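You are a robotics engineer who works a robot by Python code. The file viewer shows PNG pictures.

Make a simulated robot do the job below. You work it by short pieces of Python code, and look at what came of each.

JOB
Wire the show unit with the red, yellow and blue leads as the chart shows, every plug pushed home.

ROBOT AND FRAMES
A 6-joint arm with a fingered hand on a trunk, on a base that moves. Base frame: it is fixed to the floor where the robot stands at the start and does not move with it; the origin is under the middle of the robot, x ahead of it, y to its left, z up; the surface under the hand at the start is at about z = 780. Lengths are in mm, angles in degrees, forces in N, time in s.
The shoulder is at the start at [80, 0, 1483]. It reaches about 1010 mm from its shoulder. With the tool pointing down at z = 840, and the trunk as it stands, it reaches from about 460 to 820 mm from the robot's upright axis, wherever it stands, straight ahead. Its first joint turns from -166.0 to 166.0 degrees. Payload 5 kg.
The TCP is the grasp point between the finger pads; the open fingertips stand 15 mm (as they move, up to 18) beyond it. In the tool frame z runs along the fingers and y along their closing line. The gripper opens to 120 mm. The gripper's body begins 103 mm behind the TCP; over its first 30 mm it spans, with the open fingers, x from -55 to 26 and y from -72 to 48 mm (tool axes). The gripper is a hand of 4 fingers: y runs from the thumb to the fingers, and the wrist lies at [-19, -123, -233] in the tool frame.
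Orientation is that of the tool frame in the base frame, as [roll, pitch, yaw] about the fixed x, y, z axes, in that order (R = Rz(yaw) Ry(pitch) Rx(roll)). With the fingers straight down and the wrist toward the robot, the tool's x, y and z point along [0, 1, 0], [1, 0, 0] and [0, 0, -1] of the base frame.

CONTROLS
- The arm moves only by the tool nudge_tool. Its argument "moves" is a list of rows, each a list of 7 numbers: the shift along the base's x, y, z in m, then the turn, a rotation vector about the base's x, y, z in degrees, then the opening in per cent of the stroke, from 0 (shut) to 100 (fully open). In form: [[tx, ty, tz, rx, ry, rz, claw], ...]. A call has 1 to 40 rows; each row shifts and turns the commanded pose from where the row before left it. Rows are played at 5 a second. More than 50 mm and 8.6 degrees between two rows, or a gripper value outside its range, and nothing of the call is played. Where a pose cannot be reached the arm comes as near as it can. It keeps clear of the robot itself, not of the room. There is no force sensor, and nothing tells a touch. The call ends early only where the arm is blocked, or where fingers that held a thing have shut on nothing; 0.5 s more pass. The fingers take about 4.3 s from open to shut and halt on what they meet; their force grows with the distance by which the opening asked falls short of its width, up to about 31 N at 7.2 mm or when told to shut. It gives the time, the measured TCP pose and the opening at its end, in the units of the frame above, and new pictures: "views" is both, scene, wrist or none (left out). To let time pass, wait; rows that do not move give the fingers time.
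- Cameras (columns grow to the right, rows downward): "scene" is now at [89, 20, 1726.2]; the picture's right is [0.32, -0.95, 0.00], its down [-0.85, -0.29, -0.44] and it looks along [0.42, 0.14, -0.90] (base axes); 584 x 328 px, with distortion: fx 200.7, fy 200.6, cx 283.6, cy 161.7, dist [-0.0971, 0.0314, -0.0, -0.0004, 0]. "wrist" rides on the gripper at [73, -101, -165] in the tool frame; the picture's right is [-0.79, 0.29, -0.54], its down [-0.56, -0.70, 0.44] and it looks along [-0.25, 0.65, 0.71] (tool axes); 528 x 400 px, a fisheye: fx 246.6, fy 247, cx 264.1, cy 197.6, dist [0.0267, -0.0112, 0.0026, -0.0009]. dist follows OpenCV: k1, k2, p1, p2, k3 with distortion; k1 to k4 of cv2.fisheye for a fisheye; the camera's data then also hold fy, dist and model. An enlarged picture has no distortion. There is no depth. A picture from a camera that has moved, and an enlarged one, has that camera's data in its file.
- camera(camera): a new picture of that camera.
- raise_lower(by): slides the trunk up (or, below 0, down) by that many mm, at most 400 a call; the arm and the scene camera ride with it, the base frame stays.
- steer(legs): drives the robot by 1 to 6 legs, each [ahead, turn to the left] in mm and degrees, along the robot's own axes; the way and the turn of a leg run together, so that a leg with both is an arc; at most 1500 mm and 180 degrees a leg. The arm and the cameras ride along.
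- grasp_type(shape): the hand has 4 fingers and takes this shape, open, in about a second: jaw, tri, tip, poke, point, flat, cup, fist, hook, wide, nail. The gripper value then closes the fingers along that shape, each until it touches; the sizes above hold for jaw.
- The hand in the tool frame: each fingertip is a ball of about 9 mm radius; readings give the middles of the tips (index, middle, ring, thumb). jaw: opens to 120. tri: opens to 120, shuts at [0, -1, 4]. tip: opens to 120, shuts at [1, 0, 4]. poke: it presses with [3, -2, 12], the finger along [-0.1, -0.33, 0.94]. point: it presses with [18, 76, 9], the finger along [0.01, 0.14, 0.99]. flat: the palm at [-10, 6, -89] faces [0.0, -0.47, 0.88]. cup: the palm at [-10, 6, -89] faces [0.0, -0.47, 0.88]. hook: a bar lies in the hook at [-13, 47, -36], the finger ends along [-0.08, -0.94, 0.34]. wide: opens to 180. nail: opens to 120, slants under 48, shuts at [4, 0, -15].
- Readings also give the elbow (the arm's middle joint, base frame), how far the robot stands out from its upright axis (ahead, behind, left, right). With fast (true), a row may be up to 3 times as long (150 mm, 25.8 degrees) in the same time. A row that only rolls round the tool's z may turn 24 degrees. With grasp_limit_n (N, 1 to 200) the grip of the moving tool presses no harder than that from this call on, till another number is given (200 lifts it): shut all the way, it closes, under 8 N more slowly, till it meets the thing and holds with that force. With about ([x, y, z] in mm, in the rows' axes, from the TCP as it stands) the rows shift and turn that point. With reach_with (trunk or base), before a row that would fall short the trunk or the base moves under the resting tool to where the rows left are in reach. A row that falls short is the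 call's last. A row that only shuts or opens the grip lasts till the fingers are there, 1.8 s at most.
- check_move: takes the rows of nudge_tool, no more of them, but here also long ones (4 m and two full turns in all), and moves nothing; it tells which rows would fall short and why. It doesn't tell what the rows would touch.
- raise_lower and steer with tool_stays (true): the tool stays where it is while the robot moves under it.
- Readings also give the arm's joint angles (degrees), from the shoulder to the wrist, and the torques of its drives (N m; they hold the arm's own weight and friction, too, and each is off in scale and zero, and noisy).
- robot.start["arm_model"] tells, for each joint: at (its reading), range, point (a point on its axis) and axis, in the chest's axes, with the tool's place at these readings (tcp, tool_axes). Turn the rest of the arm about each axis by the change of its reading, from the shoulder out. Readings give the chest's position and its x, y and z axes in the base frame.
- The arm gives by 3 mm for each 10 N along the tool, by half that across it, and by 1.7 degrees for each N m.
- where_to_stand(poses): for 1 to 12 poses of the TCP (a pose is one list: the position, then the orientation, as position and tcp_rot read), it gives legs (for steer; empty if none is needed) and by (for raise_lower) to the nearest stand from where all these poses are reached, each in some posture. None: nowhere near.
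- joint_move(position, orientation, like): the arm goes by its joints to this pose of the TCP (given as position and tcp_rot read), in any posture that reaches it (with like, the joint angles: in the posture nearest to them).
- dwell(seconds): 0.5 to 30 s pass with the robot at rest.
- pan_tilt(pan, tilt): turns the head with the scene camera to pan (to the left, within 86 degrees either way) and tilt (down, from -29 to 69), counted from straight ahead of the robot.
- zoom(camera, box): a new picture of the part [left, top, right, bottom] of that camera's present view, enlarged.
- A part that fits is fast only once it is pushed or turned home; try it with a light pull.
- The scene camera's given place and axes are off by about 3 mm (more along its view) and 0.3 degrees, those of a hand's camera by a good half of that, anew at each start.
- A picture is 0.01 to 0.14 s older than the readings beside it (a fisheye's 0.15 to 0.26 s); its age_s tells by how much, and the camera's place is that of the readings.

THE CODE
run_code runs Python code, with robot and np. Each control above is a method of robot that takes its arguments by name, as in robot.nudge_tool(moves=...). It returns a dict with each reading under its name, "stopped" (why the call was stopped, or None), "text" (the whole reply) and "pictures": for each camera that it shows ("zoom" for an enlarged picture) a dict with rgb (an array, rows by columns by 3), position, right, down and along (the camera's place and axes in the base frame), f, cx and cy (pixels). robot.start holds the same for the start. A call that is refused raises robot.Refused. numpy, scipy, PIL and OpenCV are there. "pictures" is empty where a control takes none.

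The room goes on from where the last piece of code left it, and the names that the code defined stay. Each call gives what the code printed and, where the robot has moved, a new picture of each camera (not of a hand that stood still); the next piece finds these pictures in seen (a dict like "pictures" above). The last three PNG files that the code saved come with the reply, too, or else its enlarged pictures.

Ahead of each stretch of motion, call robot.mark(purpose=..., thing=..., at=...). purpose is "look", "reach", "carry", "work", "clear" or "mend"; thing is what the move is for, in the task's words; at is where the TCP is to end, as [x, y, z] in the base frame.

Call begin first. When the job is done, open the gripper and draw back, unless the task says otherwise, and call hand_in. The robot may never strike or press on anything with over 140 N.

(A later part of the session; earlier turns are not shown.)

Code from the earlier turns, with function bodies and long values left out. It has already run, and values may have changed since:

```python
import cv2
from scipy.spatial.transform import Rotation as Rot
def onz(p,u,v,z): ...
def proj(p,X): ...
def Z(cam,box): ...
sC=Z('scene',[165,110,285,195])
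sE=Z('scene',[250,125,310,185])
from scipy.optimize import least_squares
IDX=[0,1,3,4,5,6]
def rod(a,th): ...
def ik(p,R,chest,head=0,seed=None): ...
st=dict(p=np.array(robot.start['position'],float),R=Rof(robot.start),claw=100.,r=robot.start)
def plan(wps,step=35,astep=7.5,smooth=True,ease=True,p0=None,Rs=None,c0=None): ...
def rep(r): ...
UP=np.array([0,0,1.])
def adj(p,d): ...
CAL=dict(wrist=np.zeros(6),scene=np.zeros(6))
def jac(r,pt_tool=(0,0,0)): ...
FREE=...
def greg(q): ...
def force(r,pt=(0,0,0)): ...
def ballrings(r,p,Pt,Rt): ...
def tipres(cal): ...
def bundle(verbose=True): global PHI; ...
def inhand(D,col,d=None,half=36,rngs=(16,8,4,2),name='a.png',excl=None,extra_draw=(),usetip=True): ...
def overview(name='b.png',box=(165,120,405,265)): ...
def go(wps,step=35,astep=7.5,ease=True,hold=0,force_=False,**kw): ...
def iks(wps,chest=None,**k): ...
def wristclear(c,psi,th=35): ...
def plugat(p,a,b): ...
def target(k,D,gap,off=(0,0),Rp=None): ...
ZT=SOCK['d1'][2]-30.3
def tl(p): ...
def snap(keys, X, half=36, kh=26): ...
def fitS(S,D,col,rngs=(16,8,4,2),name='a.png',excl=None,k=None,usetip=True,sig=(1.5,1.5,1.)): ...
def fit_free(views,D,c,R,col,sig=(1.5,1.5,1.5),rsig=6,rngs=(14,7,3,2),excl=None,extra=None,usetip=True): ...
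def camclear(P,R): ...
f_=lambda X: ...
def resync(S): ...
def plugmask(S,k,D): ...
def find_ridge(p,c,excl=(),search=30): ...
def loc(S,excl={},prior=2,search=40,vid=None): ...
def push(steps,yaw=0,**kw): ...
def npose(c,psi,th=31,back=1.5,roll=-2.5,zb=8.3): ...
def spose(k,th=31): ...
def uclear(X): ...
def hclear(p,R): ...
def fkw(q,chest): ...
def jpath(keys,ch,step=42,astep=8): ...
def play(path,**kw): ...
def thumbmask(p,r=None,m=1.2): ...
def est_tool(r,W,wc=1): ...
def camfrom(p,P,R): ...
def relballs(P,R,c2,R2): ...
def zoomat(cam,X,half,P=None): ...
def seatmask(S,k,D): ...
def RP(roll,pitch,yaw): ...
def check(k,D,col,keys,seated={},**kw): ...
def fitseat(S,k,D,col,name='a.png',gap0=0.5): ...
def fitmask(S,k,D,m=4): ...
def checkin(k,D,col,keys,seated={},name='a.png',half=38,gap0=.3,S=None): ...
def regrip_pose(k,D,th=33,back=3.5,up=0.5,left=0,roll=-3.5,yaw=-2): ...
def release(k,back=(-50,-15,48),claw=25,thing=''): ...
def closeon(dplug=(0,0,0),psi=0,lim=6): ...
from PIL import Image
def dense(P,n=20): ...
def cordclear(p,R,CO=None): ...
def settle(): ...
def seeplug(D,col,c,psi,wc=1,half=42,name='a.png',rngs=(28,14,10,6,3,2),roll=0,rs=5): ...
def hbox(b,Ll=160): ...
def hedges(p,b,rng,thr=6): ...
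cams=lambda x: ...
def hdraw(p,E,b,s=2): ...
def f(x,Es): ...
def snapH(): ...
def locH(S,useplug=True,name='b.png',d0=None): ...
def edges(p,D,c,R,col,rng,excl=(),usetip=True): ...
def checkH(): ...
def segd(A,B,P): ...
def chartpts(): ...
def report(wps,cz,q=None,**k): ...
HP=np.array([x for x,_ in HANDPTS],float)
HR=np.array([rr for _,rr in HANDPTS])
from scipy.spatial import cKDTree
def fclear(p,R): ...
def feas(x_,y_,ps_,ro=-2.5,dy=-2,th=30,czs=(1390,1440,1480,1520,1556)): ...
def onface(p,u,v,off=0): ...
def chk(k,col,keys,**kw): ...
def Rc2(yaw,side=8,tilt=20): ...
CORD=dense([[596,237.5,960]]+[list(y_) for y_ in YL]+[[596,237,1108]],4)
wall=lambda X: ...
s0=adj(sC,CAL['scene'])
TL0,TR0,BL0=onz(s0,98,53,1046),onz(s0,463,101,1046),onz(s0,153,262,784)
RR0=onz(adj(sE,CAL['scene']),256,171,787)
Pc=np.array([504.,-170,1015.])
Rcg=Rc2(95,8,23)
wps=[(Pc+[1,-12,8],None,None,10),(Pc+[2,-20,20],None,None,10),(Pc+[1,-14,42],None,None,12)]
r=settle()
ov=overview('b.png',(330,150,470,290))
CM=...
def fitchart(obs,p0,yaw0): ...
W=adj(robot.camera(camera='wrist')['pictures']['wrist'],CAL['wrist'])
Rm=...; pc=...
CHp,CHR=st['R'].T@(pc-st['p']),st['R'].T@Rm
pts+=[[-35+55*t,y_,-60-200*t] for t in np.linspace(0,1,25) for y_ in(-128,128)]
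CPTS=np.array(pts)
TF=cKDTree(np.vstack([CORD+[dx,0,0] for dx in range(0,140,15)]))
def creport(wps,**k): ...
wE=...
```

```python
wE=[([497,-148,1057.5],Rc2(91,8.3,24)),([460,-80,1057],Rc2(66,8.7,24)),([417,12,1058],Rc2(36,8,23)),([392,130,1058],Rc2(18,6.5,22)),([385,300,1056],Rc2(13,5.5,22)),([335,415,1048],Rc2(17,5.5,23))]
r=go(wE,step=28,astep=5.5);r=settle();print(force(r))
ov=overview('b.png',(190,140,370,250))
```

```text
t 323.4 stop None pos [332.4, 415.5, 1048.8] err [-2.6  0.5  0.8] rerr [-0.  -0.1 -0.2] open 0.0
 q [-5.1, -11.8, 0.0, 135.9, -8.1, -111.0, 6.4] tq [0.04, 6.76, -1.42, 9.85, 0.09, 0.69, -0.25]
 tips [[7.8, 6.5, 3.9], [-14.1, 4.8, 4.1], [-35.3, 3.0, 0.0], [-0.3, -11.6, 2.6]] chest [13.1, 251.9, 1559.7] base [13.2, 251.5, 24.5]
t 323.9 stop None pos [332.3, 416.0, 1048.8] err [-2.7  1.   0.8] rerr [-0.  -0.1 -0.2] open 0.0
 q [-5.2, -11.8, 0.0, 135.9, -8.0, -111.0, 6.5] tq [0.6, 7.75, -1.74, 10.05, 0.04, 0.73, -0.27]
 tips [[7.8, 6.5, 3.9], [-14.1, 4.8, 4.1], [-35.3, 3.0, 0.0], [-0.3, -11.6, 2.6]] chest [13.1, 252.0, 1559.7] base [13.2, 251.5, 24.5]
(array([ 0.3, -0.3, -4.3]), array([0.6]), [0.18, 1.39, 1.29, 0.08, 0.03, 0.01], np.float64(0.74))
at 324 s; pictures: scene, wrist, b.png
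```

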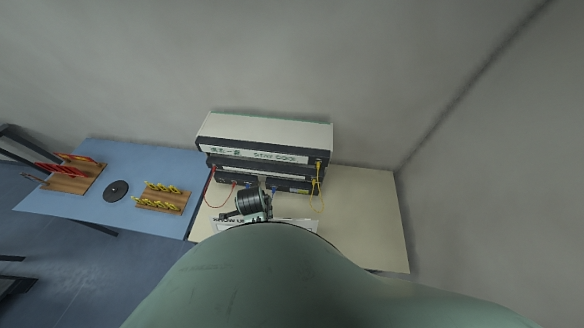

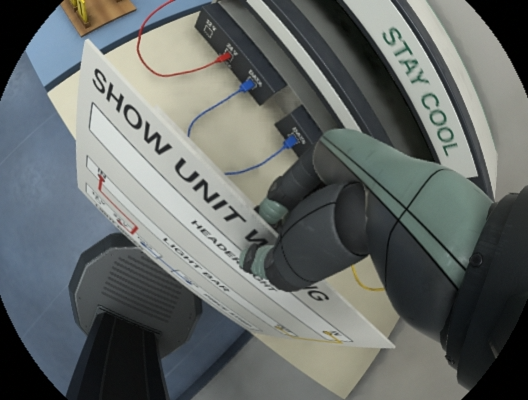

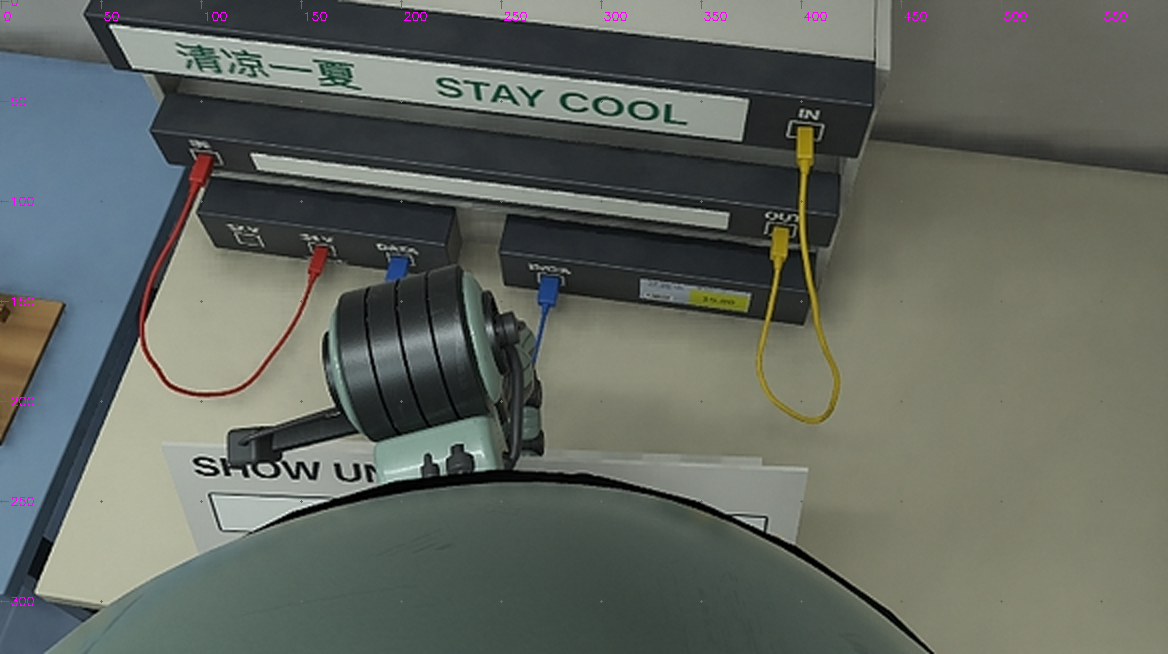

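```python
W=adj(robot.camera(camera='wrist')['pictures']['wrist'],CAL['wrist'])
pc,Rm=fitchart([(ov,'TR',(403,234)),(ov,'TL',(81,221)),(ov,'RR',(381,229)),(W,'TL',(85,39)),(W,'TR',(395,348)),(W,'BL',(78,185))],[345,417,1080],12)
wF=[([316,424,1036],Rc2(13,5.5,23),None,14),([313,425,1028],Rc2(12,5.5,23),None,8),([334,427.5,1022.5],Rc2(12,5.5,25),None,10),([354,430,1017.3],Rc2(12,5.5,27),None,10)]
iks(wF)
if abs(Rot.from_matrix(Rm).as_euler('xyz',degrees=True)[0])<2:
    r=go(wF);r=settle();print(force(r))
    ov=overview('b.png',(190,140,370,250))
```

```text
top [ 340.3  412.7 1082.2] rpy [  0.  -12.3  10. ] res 1.8 {'TL': [304.0, 620.0, 1082.0], 'TR': [377.0, 205.0, 1082.0], 'BL': [211.0, 604.0, 793.0], 'BR': [284.0, 189.0, 793.0], 'RL': [396.0, 636.0, 837.0], 'RR': [469.0, 221.0, 836.0]}
[[ 332.  417. 1046.   -5.  -12.  136.   -8. -111.    7.    0.]
 [ 325.  420. 1042.   -7.  -13.  135.   -9. -110.   10.    0.]
 [ 316.  424. 1036.   -9.  -14.  135.  -10. -109.   14.    0.]
 [ 313.  425. 1029.   -9.  -15.  135.  -10. -108.   15.    0.]
 [ 320.  426. 1026.   -9.  -14.  133.   -9. -108.   14.    0.]
 [ 328.  427. 1024.   -7.  -12.  132.   -9. -109.   13.    0.]
 [ 337.  428. 1022.   -6.  -11.  130.   -8. -109.   13.    0.]
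 [ 345.  429. 1020.   -6.   -9.  128.   -8. -110.   12.    0.]
 [ 351.  430. 1018.   -5.   -8.  127.   -8. -110.   11.    0.]
 [ 354.  430. 1017.   -5.   -7.  126.   -8. -110.   11.    0.]]
t 326.1 stop None pos [352.8, 431.0, 1018.1] err [-1.2  1.   0.8] rerr [ 0.1 -0.1 -0.2] open 0.0
 q [-4.9, -7.5, 0.0, 126.7, -7.8, -110.5, 11.5] tq [0.55, 8.4, -1.66, 9.18, -0.29, 0.6, -0.28]
 tips [[7.8, 6.5, 3.9], [-14.1, 4.8, 4.1], [-35.7, 3.0, -0.5], [-0.3, -11.6, 2.6]] chest [13.0, 251.9, 1559.7] base [13.2, 251.5, 24.5]
t 326.6 stop None pos [352.7, 431.0, 1018.1] err [-1.3  1.   0.8] rerr [ 0.1 -0.4 -0.2] open 0.0
 q [-5.0, -7.5, 0.0, 126.8, -7.8, -110.4, 11.5] tq [0.5, 8.47, -1.56, 9.46, -0.27, 0.43, -0.36]
 tips [[7.8, 6.5, 3.9], [-14.1, 4.8, 4.1], [-35.7, 3.0, -0.5], [-0.3, -11.6, 2.6]] chest [13.1, 251.9, 1559.7] base [13.2, 251.5, 24.5]
(array([ 0.1,  1.1, -1.8]), array([0.4]), [0.08, 0.1, 0.52, -0.22, -0.12, -0.07], np.float64(0.74))
at 327 s; pictures: scene, wrist, b.png
```

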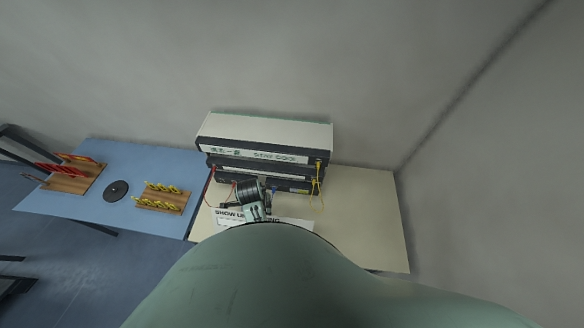

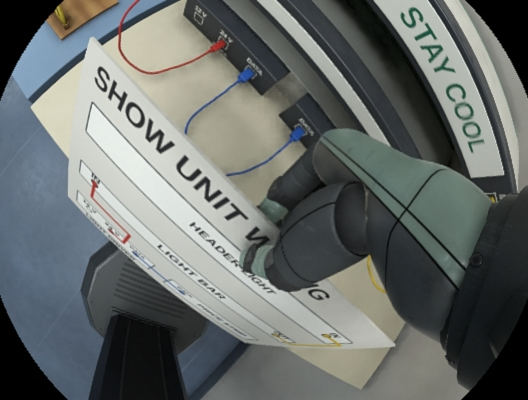

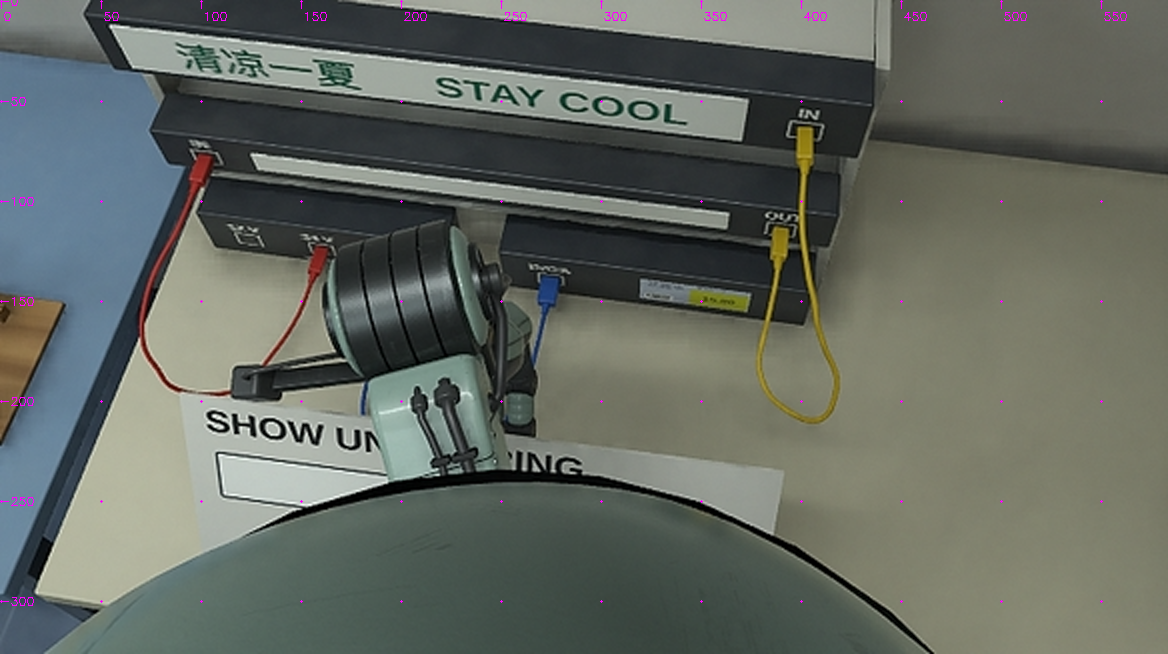

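```python
W=adj(robot.camera(camera='wrist')['pictures']['wrist'],CAL['wrist'])
za=adj(Z('wrist',[50,178,90,218]),CAL['wrist']);zb=adj(Z('wrist',[72,16,112,56]),CAL['wrist']);zc=adj(Z('wrist',[376,328,416,368]),CAL['wrist'])
M=np.hstack([z['rgb'] for z in (za,zb,zc)]);Image.fromarray(M).save('a.png')
pc,Rm=fitchart([(ov,'TR',(392,235.5)),(ov,'TL',(89.5,196)),(W,'TL',(91,36)),(W,'TR',(396,348)),(W,'BL',(68,198))],[365,430,1046],8)
```

```text
top [ 364.4  427.4 1053.1] rpy [-0.7 -2.6  4.6] res 0.7 {'TL': [348.0, 637.0, 1050.0], 'TR': [381.0, 217.0, 1056.0], 'BL': [206.0, 623.0, 782.0], 'BR': [240.0, 203.0, 787.0], 'RL': [398.0, 638.0, 792.0], 'RR': [432.0, 218.0, 798.0]}
at 327 s; pictures: a.png
```

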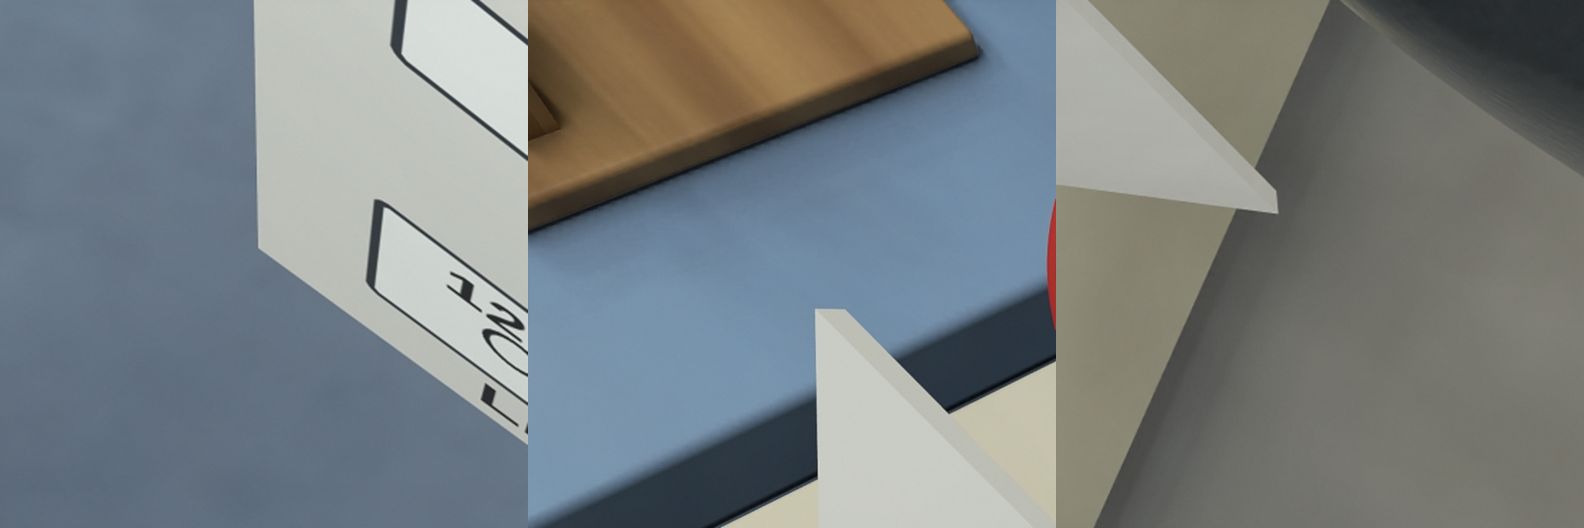

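```python
Wraw=robot.camera(camera='wrist')['pictures']['wrist']
Wg=camfrom(Wraw,np.array([502,-170.3,1016.7]),Rcg)
fitchart([(Wg,'TL',(71,47)),(Wg,'TR',(399,323)),(Wg,'BL',(50,221))],[504,-153,1046],95)
fitchart([(W,'TL',(92,37)),(W,'TR',(396,348)),(W,'BL',(68,198))],[365,430,1046],8)
_=fitchart([(zb,'TL',(302,309)),(zc,'TR',(221,202)),(za,'BL',(258,248))],[365,430,1046],8)
```

```text
top [ 505.3 -153.7 1047. ] rpy [-0.1 -0.2 95.3] res 0.0 {'TL': [296.0, -173.0, 1047.0], 'TR': [715.0, -134.0, 1047.0], 'BL': [310.0, -326.0, 784.0], 'BR': [730.0, -287.0, 785.0], 'RL': [292.0, -134.0, 787.0], 'RR': [712.0, -95.0, 787.0]}
top [ 364.3  427.7 1051.9] rpy [-0.9 -2.4  4.4] res 0.0 {'TL': [348.0, 638.0, 1048.0], 'TR': [380.0, 218.0, 1055.0], 'BL': [206.0, 623.0, 780.0], 'BR': [238.0, 202.0, 787.0], 'RL': [398.0, 637.0, 790.0], 'RR': [430.0, 217.0, 797.0]}
top [ 365.4  422.9 1052.4] rpy [ 0.8 -3.4  5.1] res 0.0 {'TL': [347.0, 633.0, 1055.0], 'TR': [384.0, 213.0, 1050.0], 'BL': [209.0, 624.0, 785.0], 'BR': [246.0, 204.0, 779.0], 'RL': [400.0, 641.0, 798.0], 'RR': [438.0, 221.0, 792.0]}
at 327 s; pictures: none, as the robot has not moved
```

```python
Rk=Rc2(15,5.5,27)
wG=[([330,430,1026],Rk,None,14),([301,430,1032],Rk,None,14),([299,430,1027],Rk,None,8),([322,431,1021.5],Rk,None,11),([346,432,1015],Rk,None,11)]
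iks(wG)
r=go(wG);r=settle();print(force(r))
def wfit():
    W=adj(robot.camera(camera='wrist')['pictures']['wrist'],CAL['wrist']);im=W['rgb']
    M=np.hstack([cv2.resize(im[v-20:v+20,u-20:u+20],(480,480),interpolation=cv2.INTER_CUBIC) for u,v in((90,38),(395,346),(62,205))])
    for k in range(0,1440,60): M[::6,k]=(255,0,255)
    for k in range(0,480,60): M[k,::6]=(255,0,255)
    Image.fromarray(M).save('a.png');return W
W=wfit();ov=overview('b.png',(190,140,370,250))
```

```text
[[ 350.  430. 1019.   -5.   -8.  127.   -8. -111.   11.    0.]
 [ 342.  430. 1022.   -6.   -9.  128.   -8. -111.   11.    0.]
 [ 330.  430. 1026.   -7.  -10.  130.   -8. -112.   10.    0.]
 [ 318.  430. 1029.   -8.  -11.  132.   -8. -112.   11.    0.]
 [ 305.  430. 1031.  -10.  -13.  133.   -8. -113.   13.    0.]
 [ 299.  430. 1028.  -11.  -14.  134.   -8. -112.   14.    0.]
 [ 307.  430. 1025.  -10.  -13.  132.   -8. -111.   13.    0.]
 [ 317.  431. 1023.   -9.  -12.  131.   -8. -111.   12.    0.]
 [ 327.  431. 1020.   -8.  -11.  130.   -8. -111.   11.    0.]
 [ 336.  432. 1018.   -7.   -9.  128.   -7. -110.   10.    0.]
 [ 343.  432. 1016.   -6.   -9.  127.   -7. -110.   10.    0.]
 [ 346.  432. 1015.   -6.   -8.  127.   -7. -110.    9.    0.]]
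t 329.3 stop None pos [342.8, 433.7, 1015.6] err [-3.2  1.7  0.6] rerr [ 0.1  0.1 -0.3] open 0.0
 q [-6.1, -8.5, 0.0, 127.2, -7.3, -110.1, 10.1] tq [0.14, 8.09, -1.54, 9.27, -0.02, 0.66, -0.14]
 tips [[7.8, 6.5, 3.9], [-14.1, 4.8, 4.1], [-35.7, 3.0, -0.5], [-0.3, -11.6, 2.6]] chest [13.0, 251.8, 1559.7] base [13.2, 251.5, 24.5]
t 329.8 stop None pos [342.8, 433.7, 1015.6] err [-3.2  1.7  0.6] rerr [ 0.  -0.  -0.3] open 0.0
 q [-6.1, -8.5, 0.0, 127.3, -7.3, -110.0, 10.1] tq [0.03, 6.92, -1.65, 9.34, 0.14, 0.61, -0.16]
 tips [[7.8, 6.5, 3.9], [-14.1, 4.8, 4.1], [-35.7, 3.0, -0.5], [-0.3, -11.6, 2.6]] chest [13.1, 251.7, 1559.7] base [13.2, 251.5, 24.5]
(array([ 0.3, -1.1,  0.3]), array([7.7]), [-0.39, -1.05, 0.37, 0.18, 0.07, 0.13], np.float64(0.74))
at 330 s; pictures: scene, wrist, a.png, b.png
```

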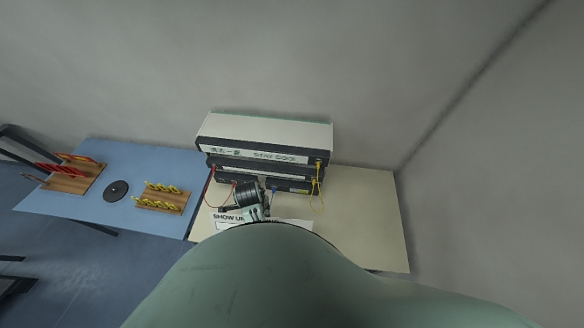

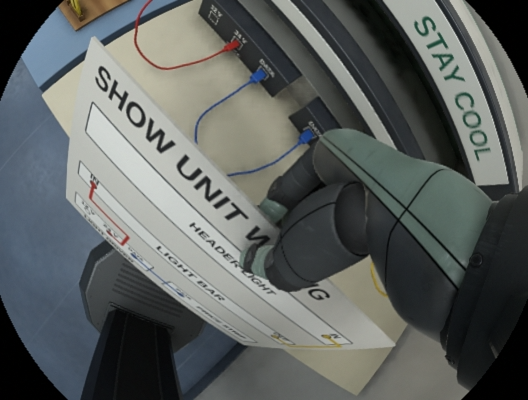

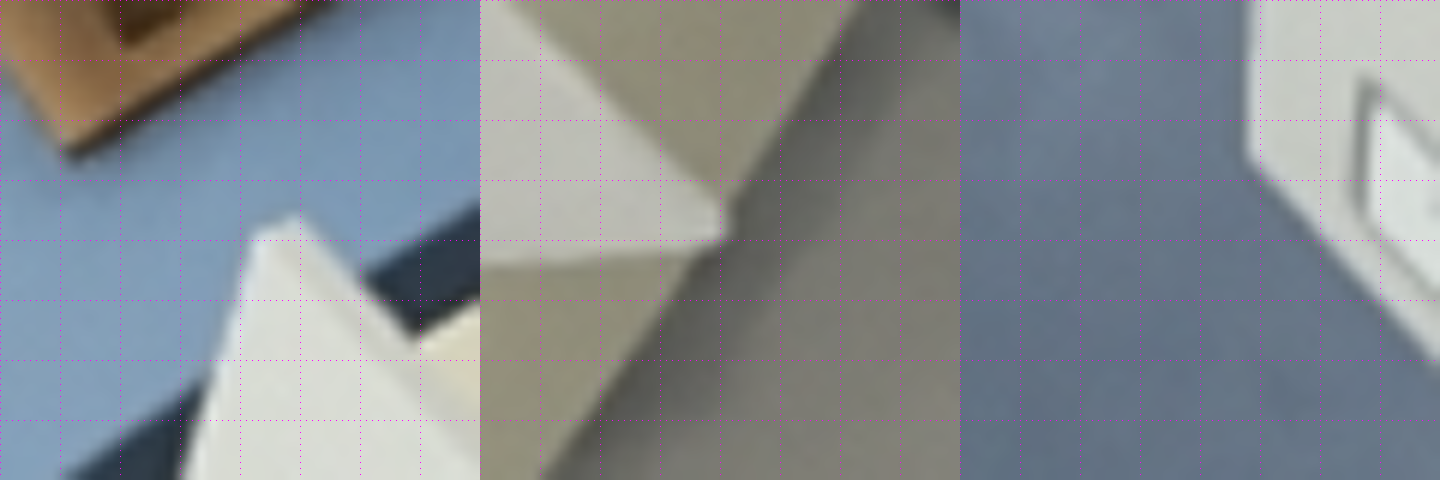

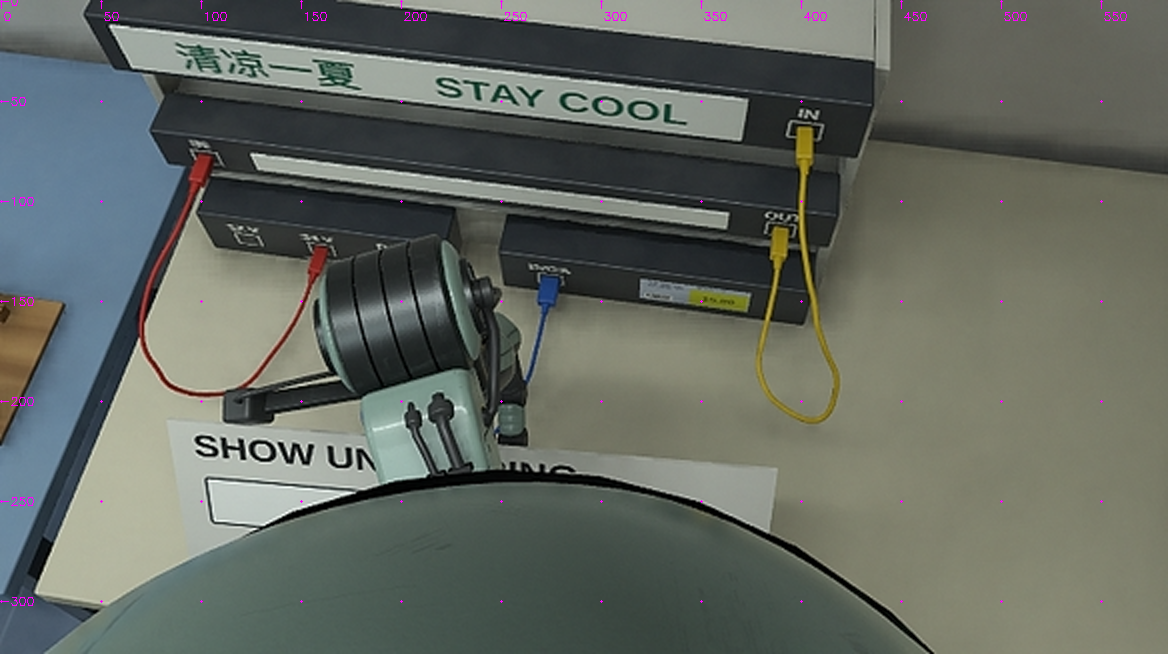

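```python
pc,Rm=fitchart([(ov,'TR',(388.5,234)),(ov,'TL',(83.5,210)),(W,'TL',(92.4,36)),(W,'TR',(395.1,345)),(W,'BL',(65.4,198.1))],[365,430,1046],8)
pit=Rot.from_matrix(Rm).as_euler('xyz',degrees=True)[1];dz=float(np.clip((pit+.45)*1.45,-2.5,.3));print(pit,dz)
r=go([(st['p']+[6,0,dz],None,None,6),(st['p']+[32,1,dz],None,None,9)]);r=settle();print(force(r))
W=wfit();ov=overview('b.png',(190,140,370,250))
```

```text
top [ 357.7  429.9 1048.9] rpy [ 0.2 -1.6  7.7] res 1.3 {'TL': [329.0, 639.0, 1050.0], 'TR': [386.0, 221.0, 1048.0], 'BL': [184.0, 620.0, 783.0], 'BR': [241.0, 202.0, 782.0], 'RL': [375.0, 646.0, 791.0], 'RR': [432.0, 228.0, 789.0]}
-1.633702376750195 -1.7163684462877828
t 331.4 stop None pos [375.9, 434.3, 1014.4] err [-2.1  1.3  1.1] rerr [ 0.1  0.  -0.3] open 0.0
 q [-3.2, -4.5, 0.0, 123.0, -6.8, -109.5, 7.5] tq [-0.45, 9.5, -1.79, 9.29, -0.15, 0.84, -0.27]
 tips [[7.8, 6.5, 3.9], [-14.1, 4.8, 4.1], [-35.7, 3.0, -0.5], [-0.3, -11.6, 2.6]] chest [12.7, 251.7, 1559.7] base [13.2, 251.5, 24.5]
t 331.9 stop None pos [375.9, 434.3, 1014.4] err [-2.1  1.3  1.1] rerr [ 0.1  0.  -0.3] open 0.0
 q [-3.2, -4.6, 0.0, 123.1, -6.8, -109.4, 7.5] tq [0.32, 10.1, -1.32, 9.16, 0.02, 0.82, -0.24]
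 tips [[7.8, 6.5, 3.9], [-14.1, 4.8, 4.1], [-35.7, 3.0, -0.5], [-0.3, -11.6, 2.6]] chest [12.8, 251.7, 1559.7] base [13.2, 251.5, 24.5]
(array([-0.8, -0.7,  0.1]), array([0.1]), [-0.1, 0.44, 0.17, 0.04, 0.27, 0.05], np.float64(0.74))
at 332 s; pictures: scene, wrist, a.png, b.png
```

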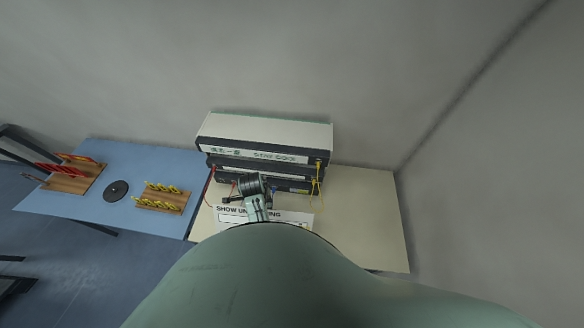

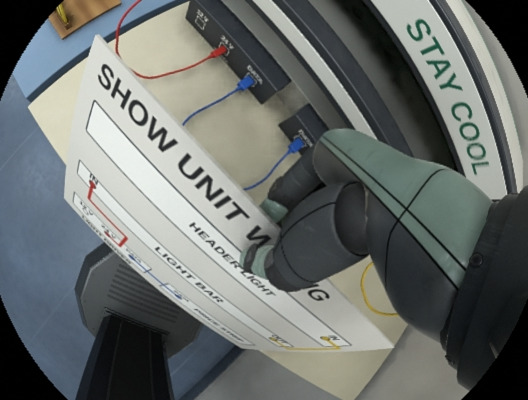

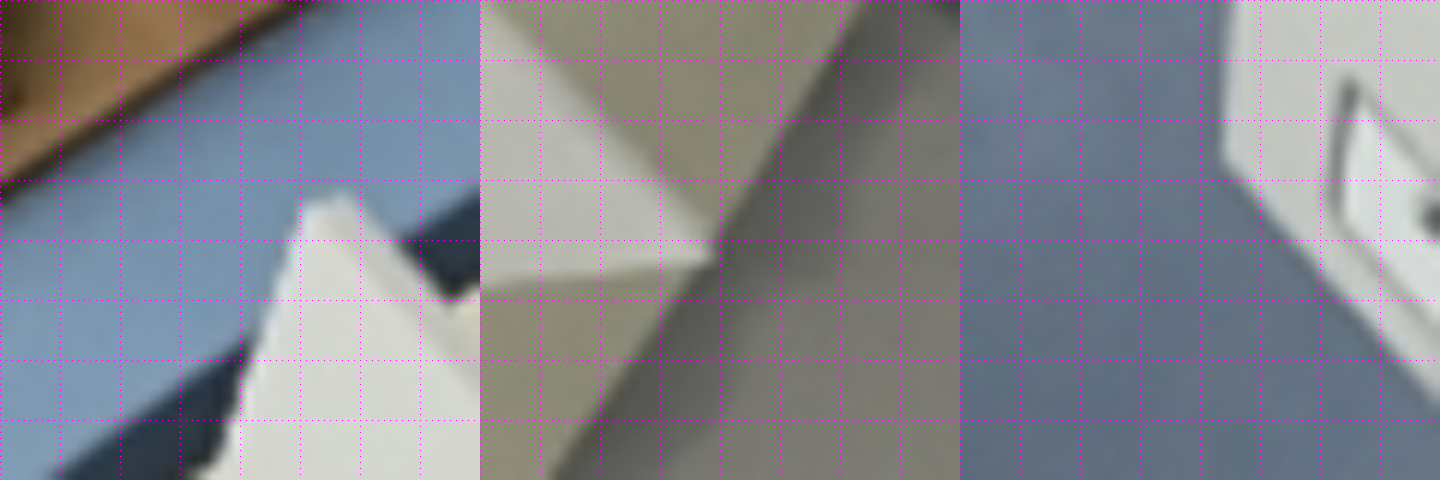

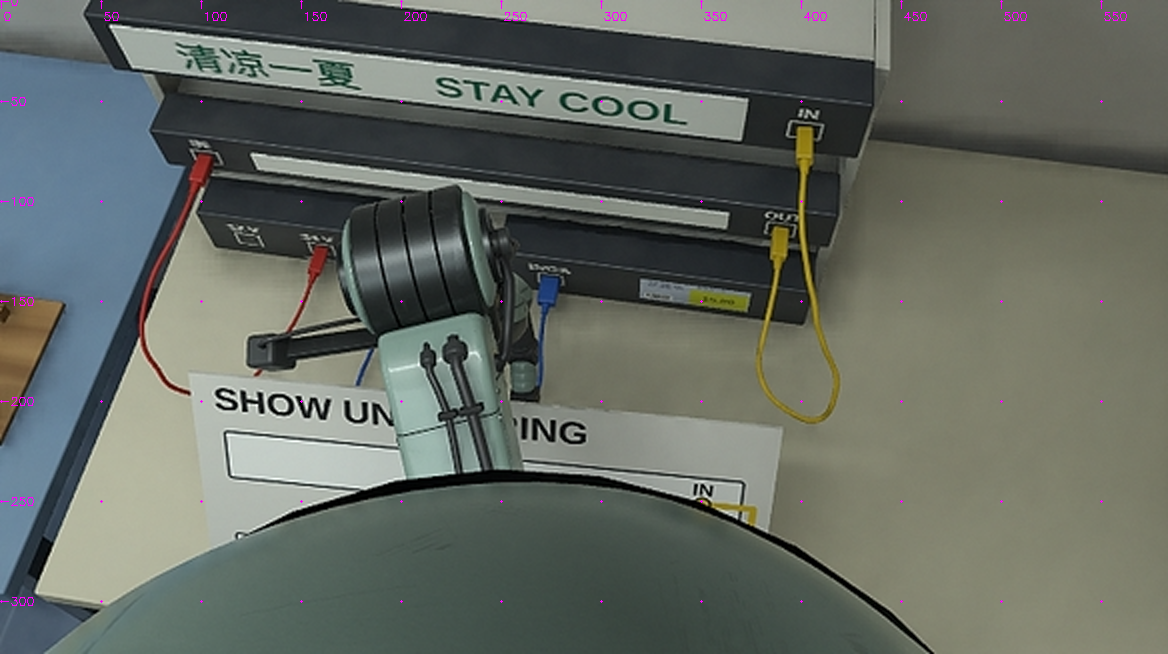

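```python
r=go([(st['p']+[54,4,0],Rc2(16.5,5.5,27),None,10)]);r=settle();print(force(r))
W=wfit();ov=overview('b.png',(190,140,370,250))
```

```text
t 334.0 stop None pos [429.3, 438.7, 1016.2] err [-2.7  1.7  2.9] rerr [ 0.1 -0.2 -0.1] open 0.0
 q [-0.1, 2.4, 0.0, 115.7, -6.1, -108.5, 3.0] tq [0.82, 12.45, -2.11, 8.11, -0.33, 1.22, -0.29]
 tips [[7.8, 6.4, 4.0], [-14.1, 4.8, 4.1], [-35.7, 3.0, -0.5], [-0.3, -11.6, 2.6]] chest [11.3, 251.8, 1560.2] base [13.2, 251.5, 24.5]
t 334.5 stop None pos [429.4, 438.7, 1016.3] err [-2.6  1.7  3. ] rerr [ 0.1 -0.2 -0.1] open 0.0
 q [-0.1, 2.4, 0.0, 115.7, -6.1, -108.5, 3.0] tq [0.55, 12.33, -1.71, 7.8, -0.32, 1.18, -0.26]
 tips [[7.8, 6.4, 4.0], [-14.1, 4.8, 4.1], [-35.7, 3.0, -0.5], [-0.3, -11.6, 2.6]] chest [11.4, 251.7, 1560.2] base [13.2, 251.5, 24.5]
(array([-2.7,  0.1,  4.7]), array([0.9]), [0.13, -0.34, -1.23, -0.33, 0.62, 0.03], np.float64(0.74))
at 334 s; pictures: scene, wrist, a.png, b.png
```

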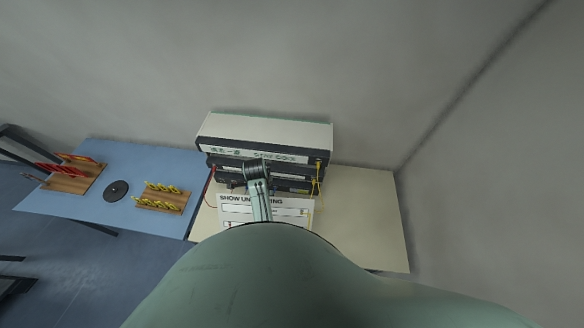

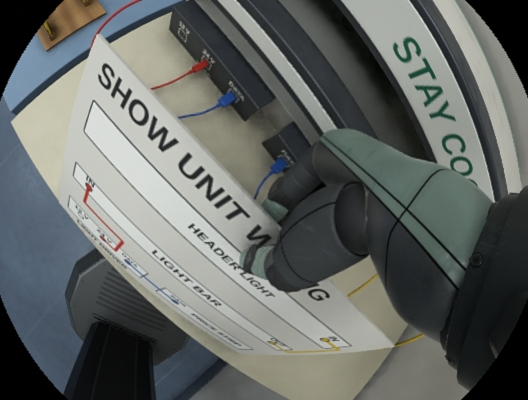

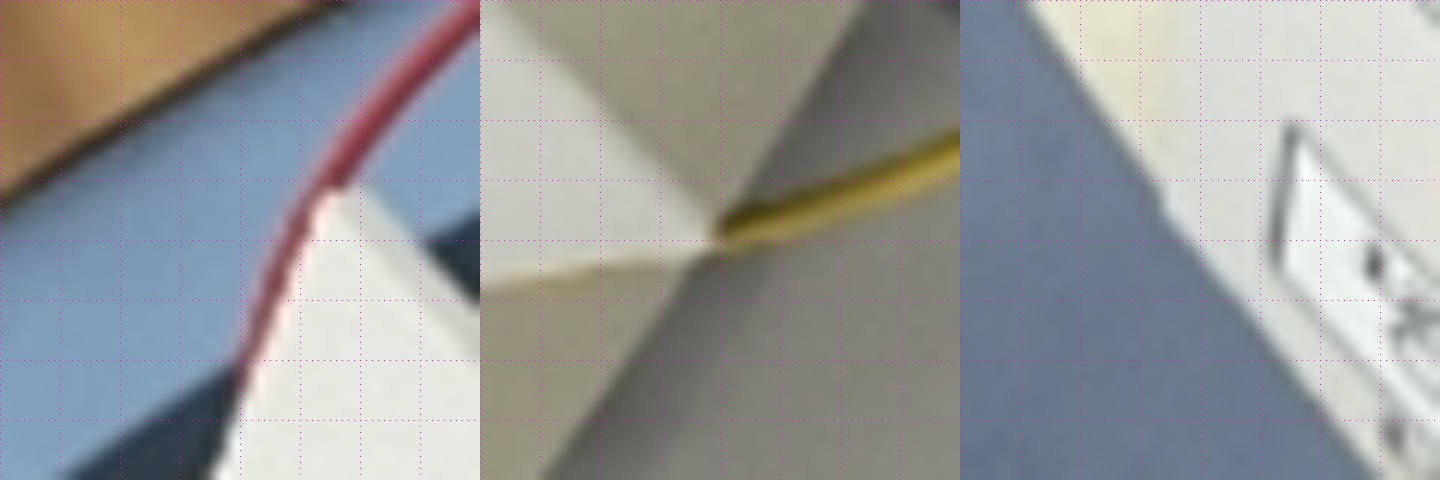

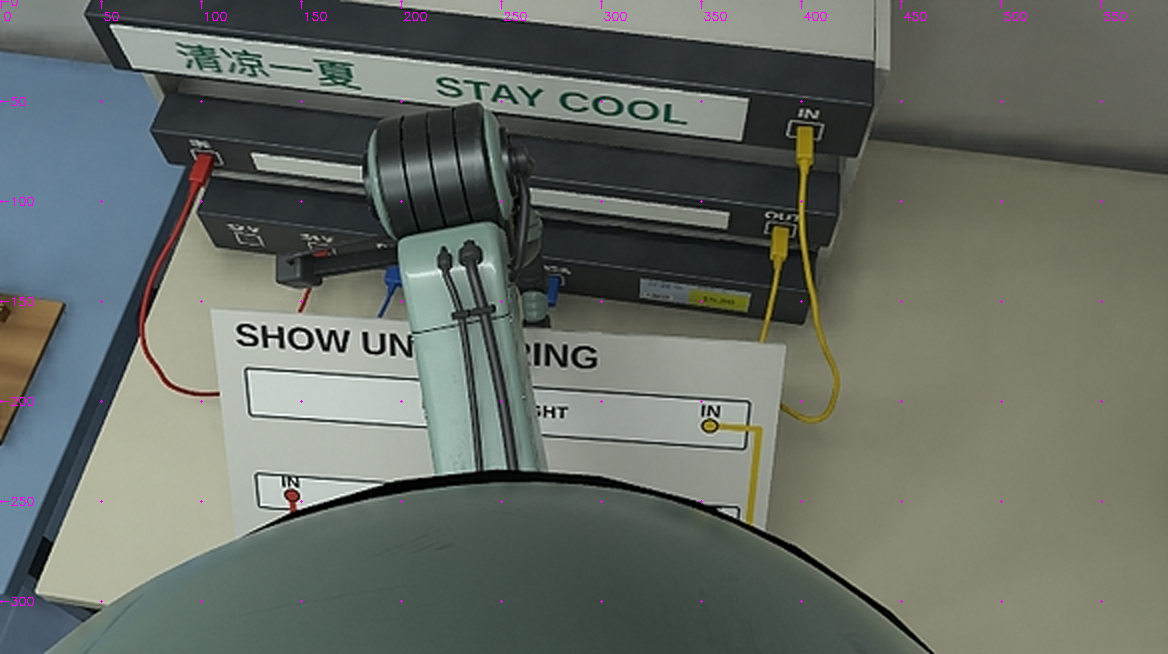

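```python
pc,Rm=fitchart([(ov,'TR',(393.5,172.5)),(ov,'TL',(105.5,154.5)),(W,'TL',(97.8,33)),(W,'TR',(394.5,346)),(W,'BL',(58.5,202.3))],[445,435,1046],8)
print('orig',TL0,TR0,BL0,RR0)
```

```text
top [ 445.   434.7 1048.4] rpy [0.1 1.9 8.5] res 0.5 {'TL': [414.0, 643.0, 1049.0], 'TR': [476.0, 226.0, 1048.0], 'BL': [253.0, 619.0, 792.0], 'BR': [315.0, 203.0, 791.0], 'RL': [444.0, 648.0, 788.0], 'RR': [506.0, 231.0, 787.0]}
orig [ 433.6  635.9 1046. ] [ 503.6  220.2 1046. ] [283.8 606.9 784. ] [542.6 227.2 787. ]
at 334 s; pictures: none, as the robot has not moved
```

```python
r=go([(st['p']+[1,1,4],None,None,4),(st['p']+[5,3,3.5],None,None,5)]);r=settle();print(force(r))
W=wfit();ov=overview('b.png',(190,140,370,250))
```

```text
t 335.2 stop None pos [435.1, 442.9, 1017.5] err [-1.9  2.9  0.7] rerr [ 0.1 -0.3 -0.2] open 0.0
 q [-0.1, 3.2, 0.0, 115.0, -6.1, -108.5, 3.0] tq [0.61, 14.41, -1.53, 10.05, -0.14, 0.73, -0.22]
 tips [[8.2, 7.3, 4.2], [-14.1, 4.8, 4.1], [-35.7, 3.0, -0.5], [-0.3, -11.6, 2.6]] chest [13.1, 250.6, 1559.1] base [13.2, 251.6, 24.5]
t 335.8 stop None pos [435.0, 442.9, 1017.4] err [-2.   2.9  0.6] rerr [ 0.1 -0.3 -0.1] open 0.0
 q [-0.1, 3.1, 0.0, 115.0, -6.1, -108.4, 3.0] tq [0.44, 13.81, -1.66, 9.97, -0.09, 0.65, -0.22]
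 tips [[8.2, 7.3, 4.2], [-14.1, 4.8, 4.1], [-35.7, 3.0, -0.5], [-0.3, -11.6, 2.6]] chest [13.1, 250.6, 1559.1] base [13.2, 251.5, 24.5]
(array([-0.4, -0. , -2.4]), array([2.3]), [0.02, 0.84, 0.94, -0.1, 0.08, 0.07], np.float64(0.74))
at 336 s; pictures: scene, wrist, a.png, b.png
```

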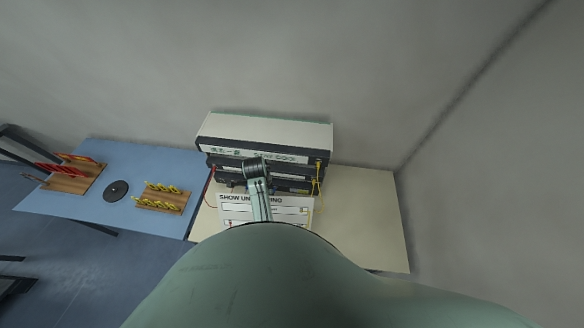

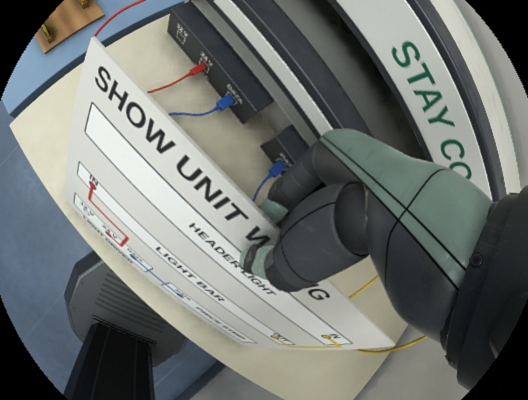

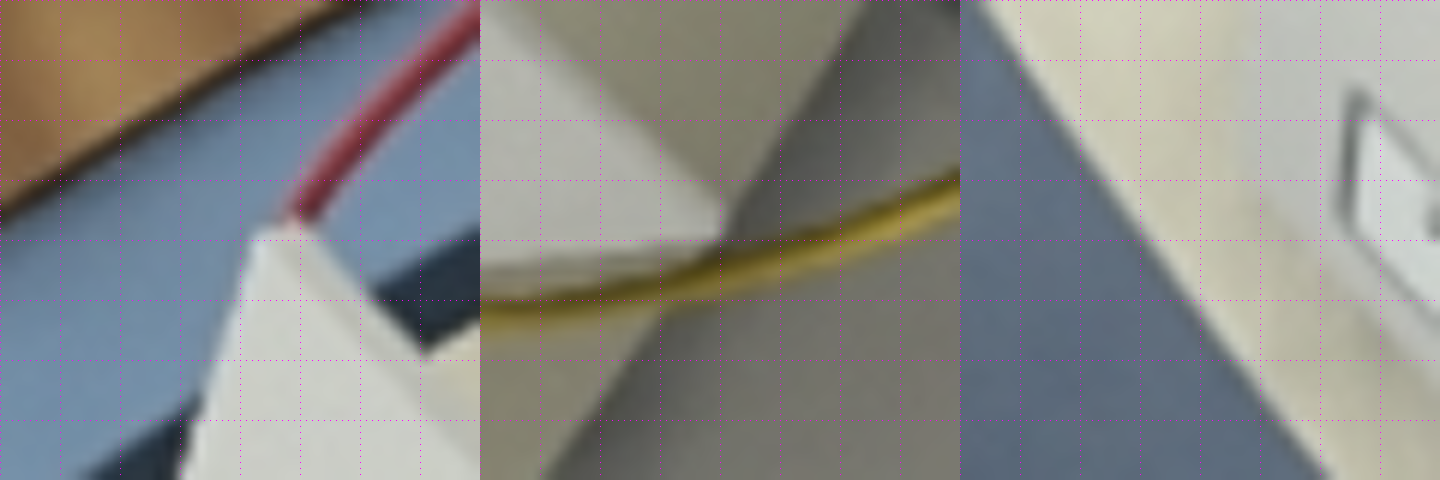

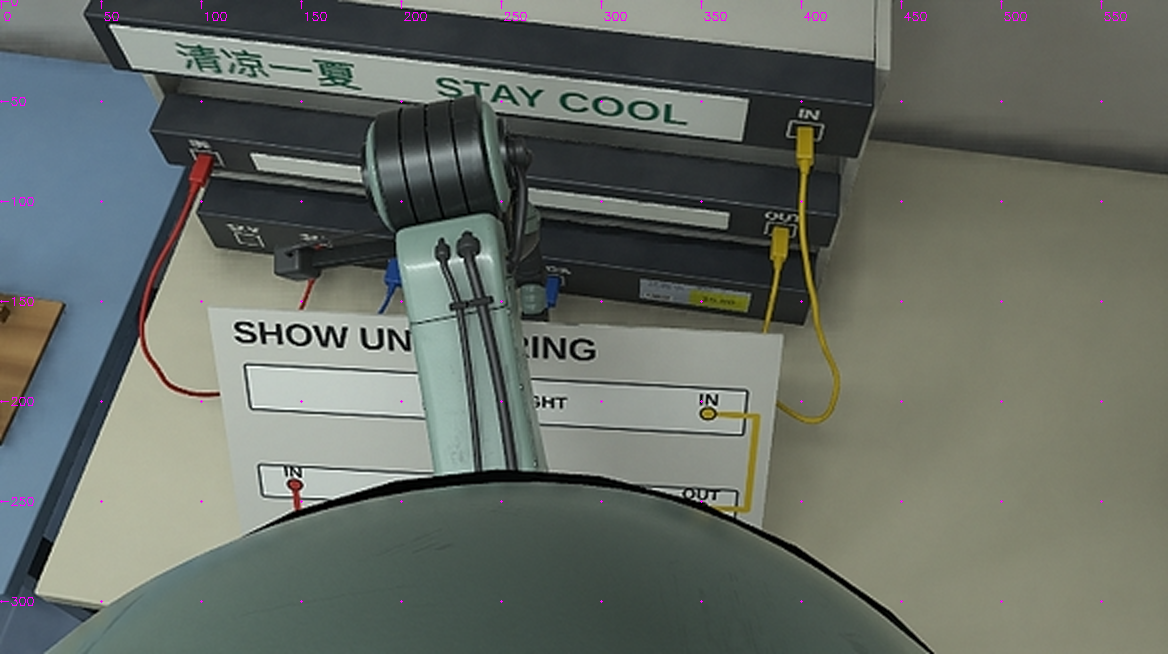

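```python
pc,Rm=fitchart([(ov,'TR',(392,167.5)),(ov,'TL',(104,153.5)),(W,'TL',(92.8,36.3)),(W,'TR',(395,344.3)),(W,'BL',(64,198.6))],[445,435,1046],8)
pit=Rot.from_matrix(Rm).as_euler('xyz',degrees=True)[1]+.2;n=rod(UP,9)[:,0]
d=n*np.radians(-pit)*233+[0,0,np.radians(pit)*136];print(d)
assert -3<pit<.6
r=go([(st['p']+d,None)],step=10)
up=n*.5+[0,0,.866];Pend=st['p']+up*66+[-10,0,45]
robot.mark(purpose='clear',thing='chart',at=Pend.tolist())
r=robot.nudge_tool(moves=[[0,0,0,0,0,0,34]]);st['claw']=34
wps=[(st['p']+up*62,Rc2(14,4,22),40,16),(Pend,Rc2(10,2,12),60,22)];iks(wps)
r=go(wps);r=settle()
ov=overview('b.png',(190,140,370,250))
```

```text
top [ 448.9  436.9 1049.9] rpy [ 0.5 -1.4  9.5] res 0.5 {'TL': [414.0, 645.0, 1052.0], 'TR': [484.0, 229.0, 1048.0], 'BL': [268.0, 623.0, 786.0], 'BR': [338.0, 207.0, 782.0], 'RL': [458.0, 655.0, 793.0], 'RR': [528.0, 239.0, 789.0]}
[ 5.   0.8 -2.9]
t 336.4 stop None pos [440.0, 442.8, 1014.5] err [-2.   2.   0.6] rerr [ 0.1 -0.3 -0.2] open 0.0
 q [0.2, 3.6, 0.0, 114.1, -6.0, -108.0, 2.8] tq [0.78, 13.86, -1.32, 10.36, -0.06, 0.6, -0.29]
 tips [[8.2, 7.3, 4.2], [-15.1, 4.6, 3.9], [-35.7, 3.0, -0.5], [-0.3, -11.6, 2.6]] chest [13.4, 250.7, 1559.1] base [13.2, 251.5, 24.5]
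[[ 444.  441. 1018.    0.    4.  114.   -6. -108.    3.    0.]
 [ 449.  442. 1026.    1.    5.  115.   -6. -109.    3.    0.]
 [ 456.  443. 1038.    1.    6.  116.   -6. -110.    3.    0.]
 [ 463.  444. 1050.    1.    7.  117.   -6. -110.    4.    0.]
 [ 469.  445. 1062.    1.    8.  118.   -6. -111.    4.    0.]
 [ 471.  446. 1078.    1.    7.  121.   -6. -112.    5.    0.]
 [ 468.  446. 1096.    1.    6.  126.   -7. -111.    7.    0.]
 [ 466.  446. 1109.    1.    5.  129.   -8. -111.    8.    0.]
 [ 465.  446. 1116.    0.    5.  130.   -8. -111.    9.    0.]]
t 340.4 stop None pos [460.0, 446.9, 1115.5] err [-4.6  1.  -0.5] rerr [-0.3 -0.1 -0. ] open 69.2
 q [0.0, 4.4, 0.0, 130.7, -8.5, -111.0, 9.0] tq [0.23, 13.17, -1.22, 8.03, 0.06, 1.05, -0.31]
 tips [[7.2, 44.5, 5.5], [-14.7, 44.7, 3.5], [-36.0, 44.8, -0.6], [0.5, -45.9, 3.8]] chest [12.8, 250.5, 1559.1] base [13.2, 251.5, 24.5]
t 340.9 stop None pos [459.9, 446.9, 1115.5] err [-4.7  1.  -0.5] rerr [-0.4  0.  -0. ] open 69.6
 q [0.0, 4.4, 0.0, 130.7, -8.5, -111.1, 9.0] tq [0.59, 13.45, -1.52, 8.08, 0.03, 1.09, -0.32]
 tips [[7.2, 44.5, 5.5], [-13.9, 44.3, 3.8], [-36.0, 44.8, -0.6], [0.5, -45.9, 3.8]] chest [12.9, 250.5, 1559.1] base [13.2, 251.5, 24.5]
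at 341 s; pictures: scene, wrist, b.png
```

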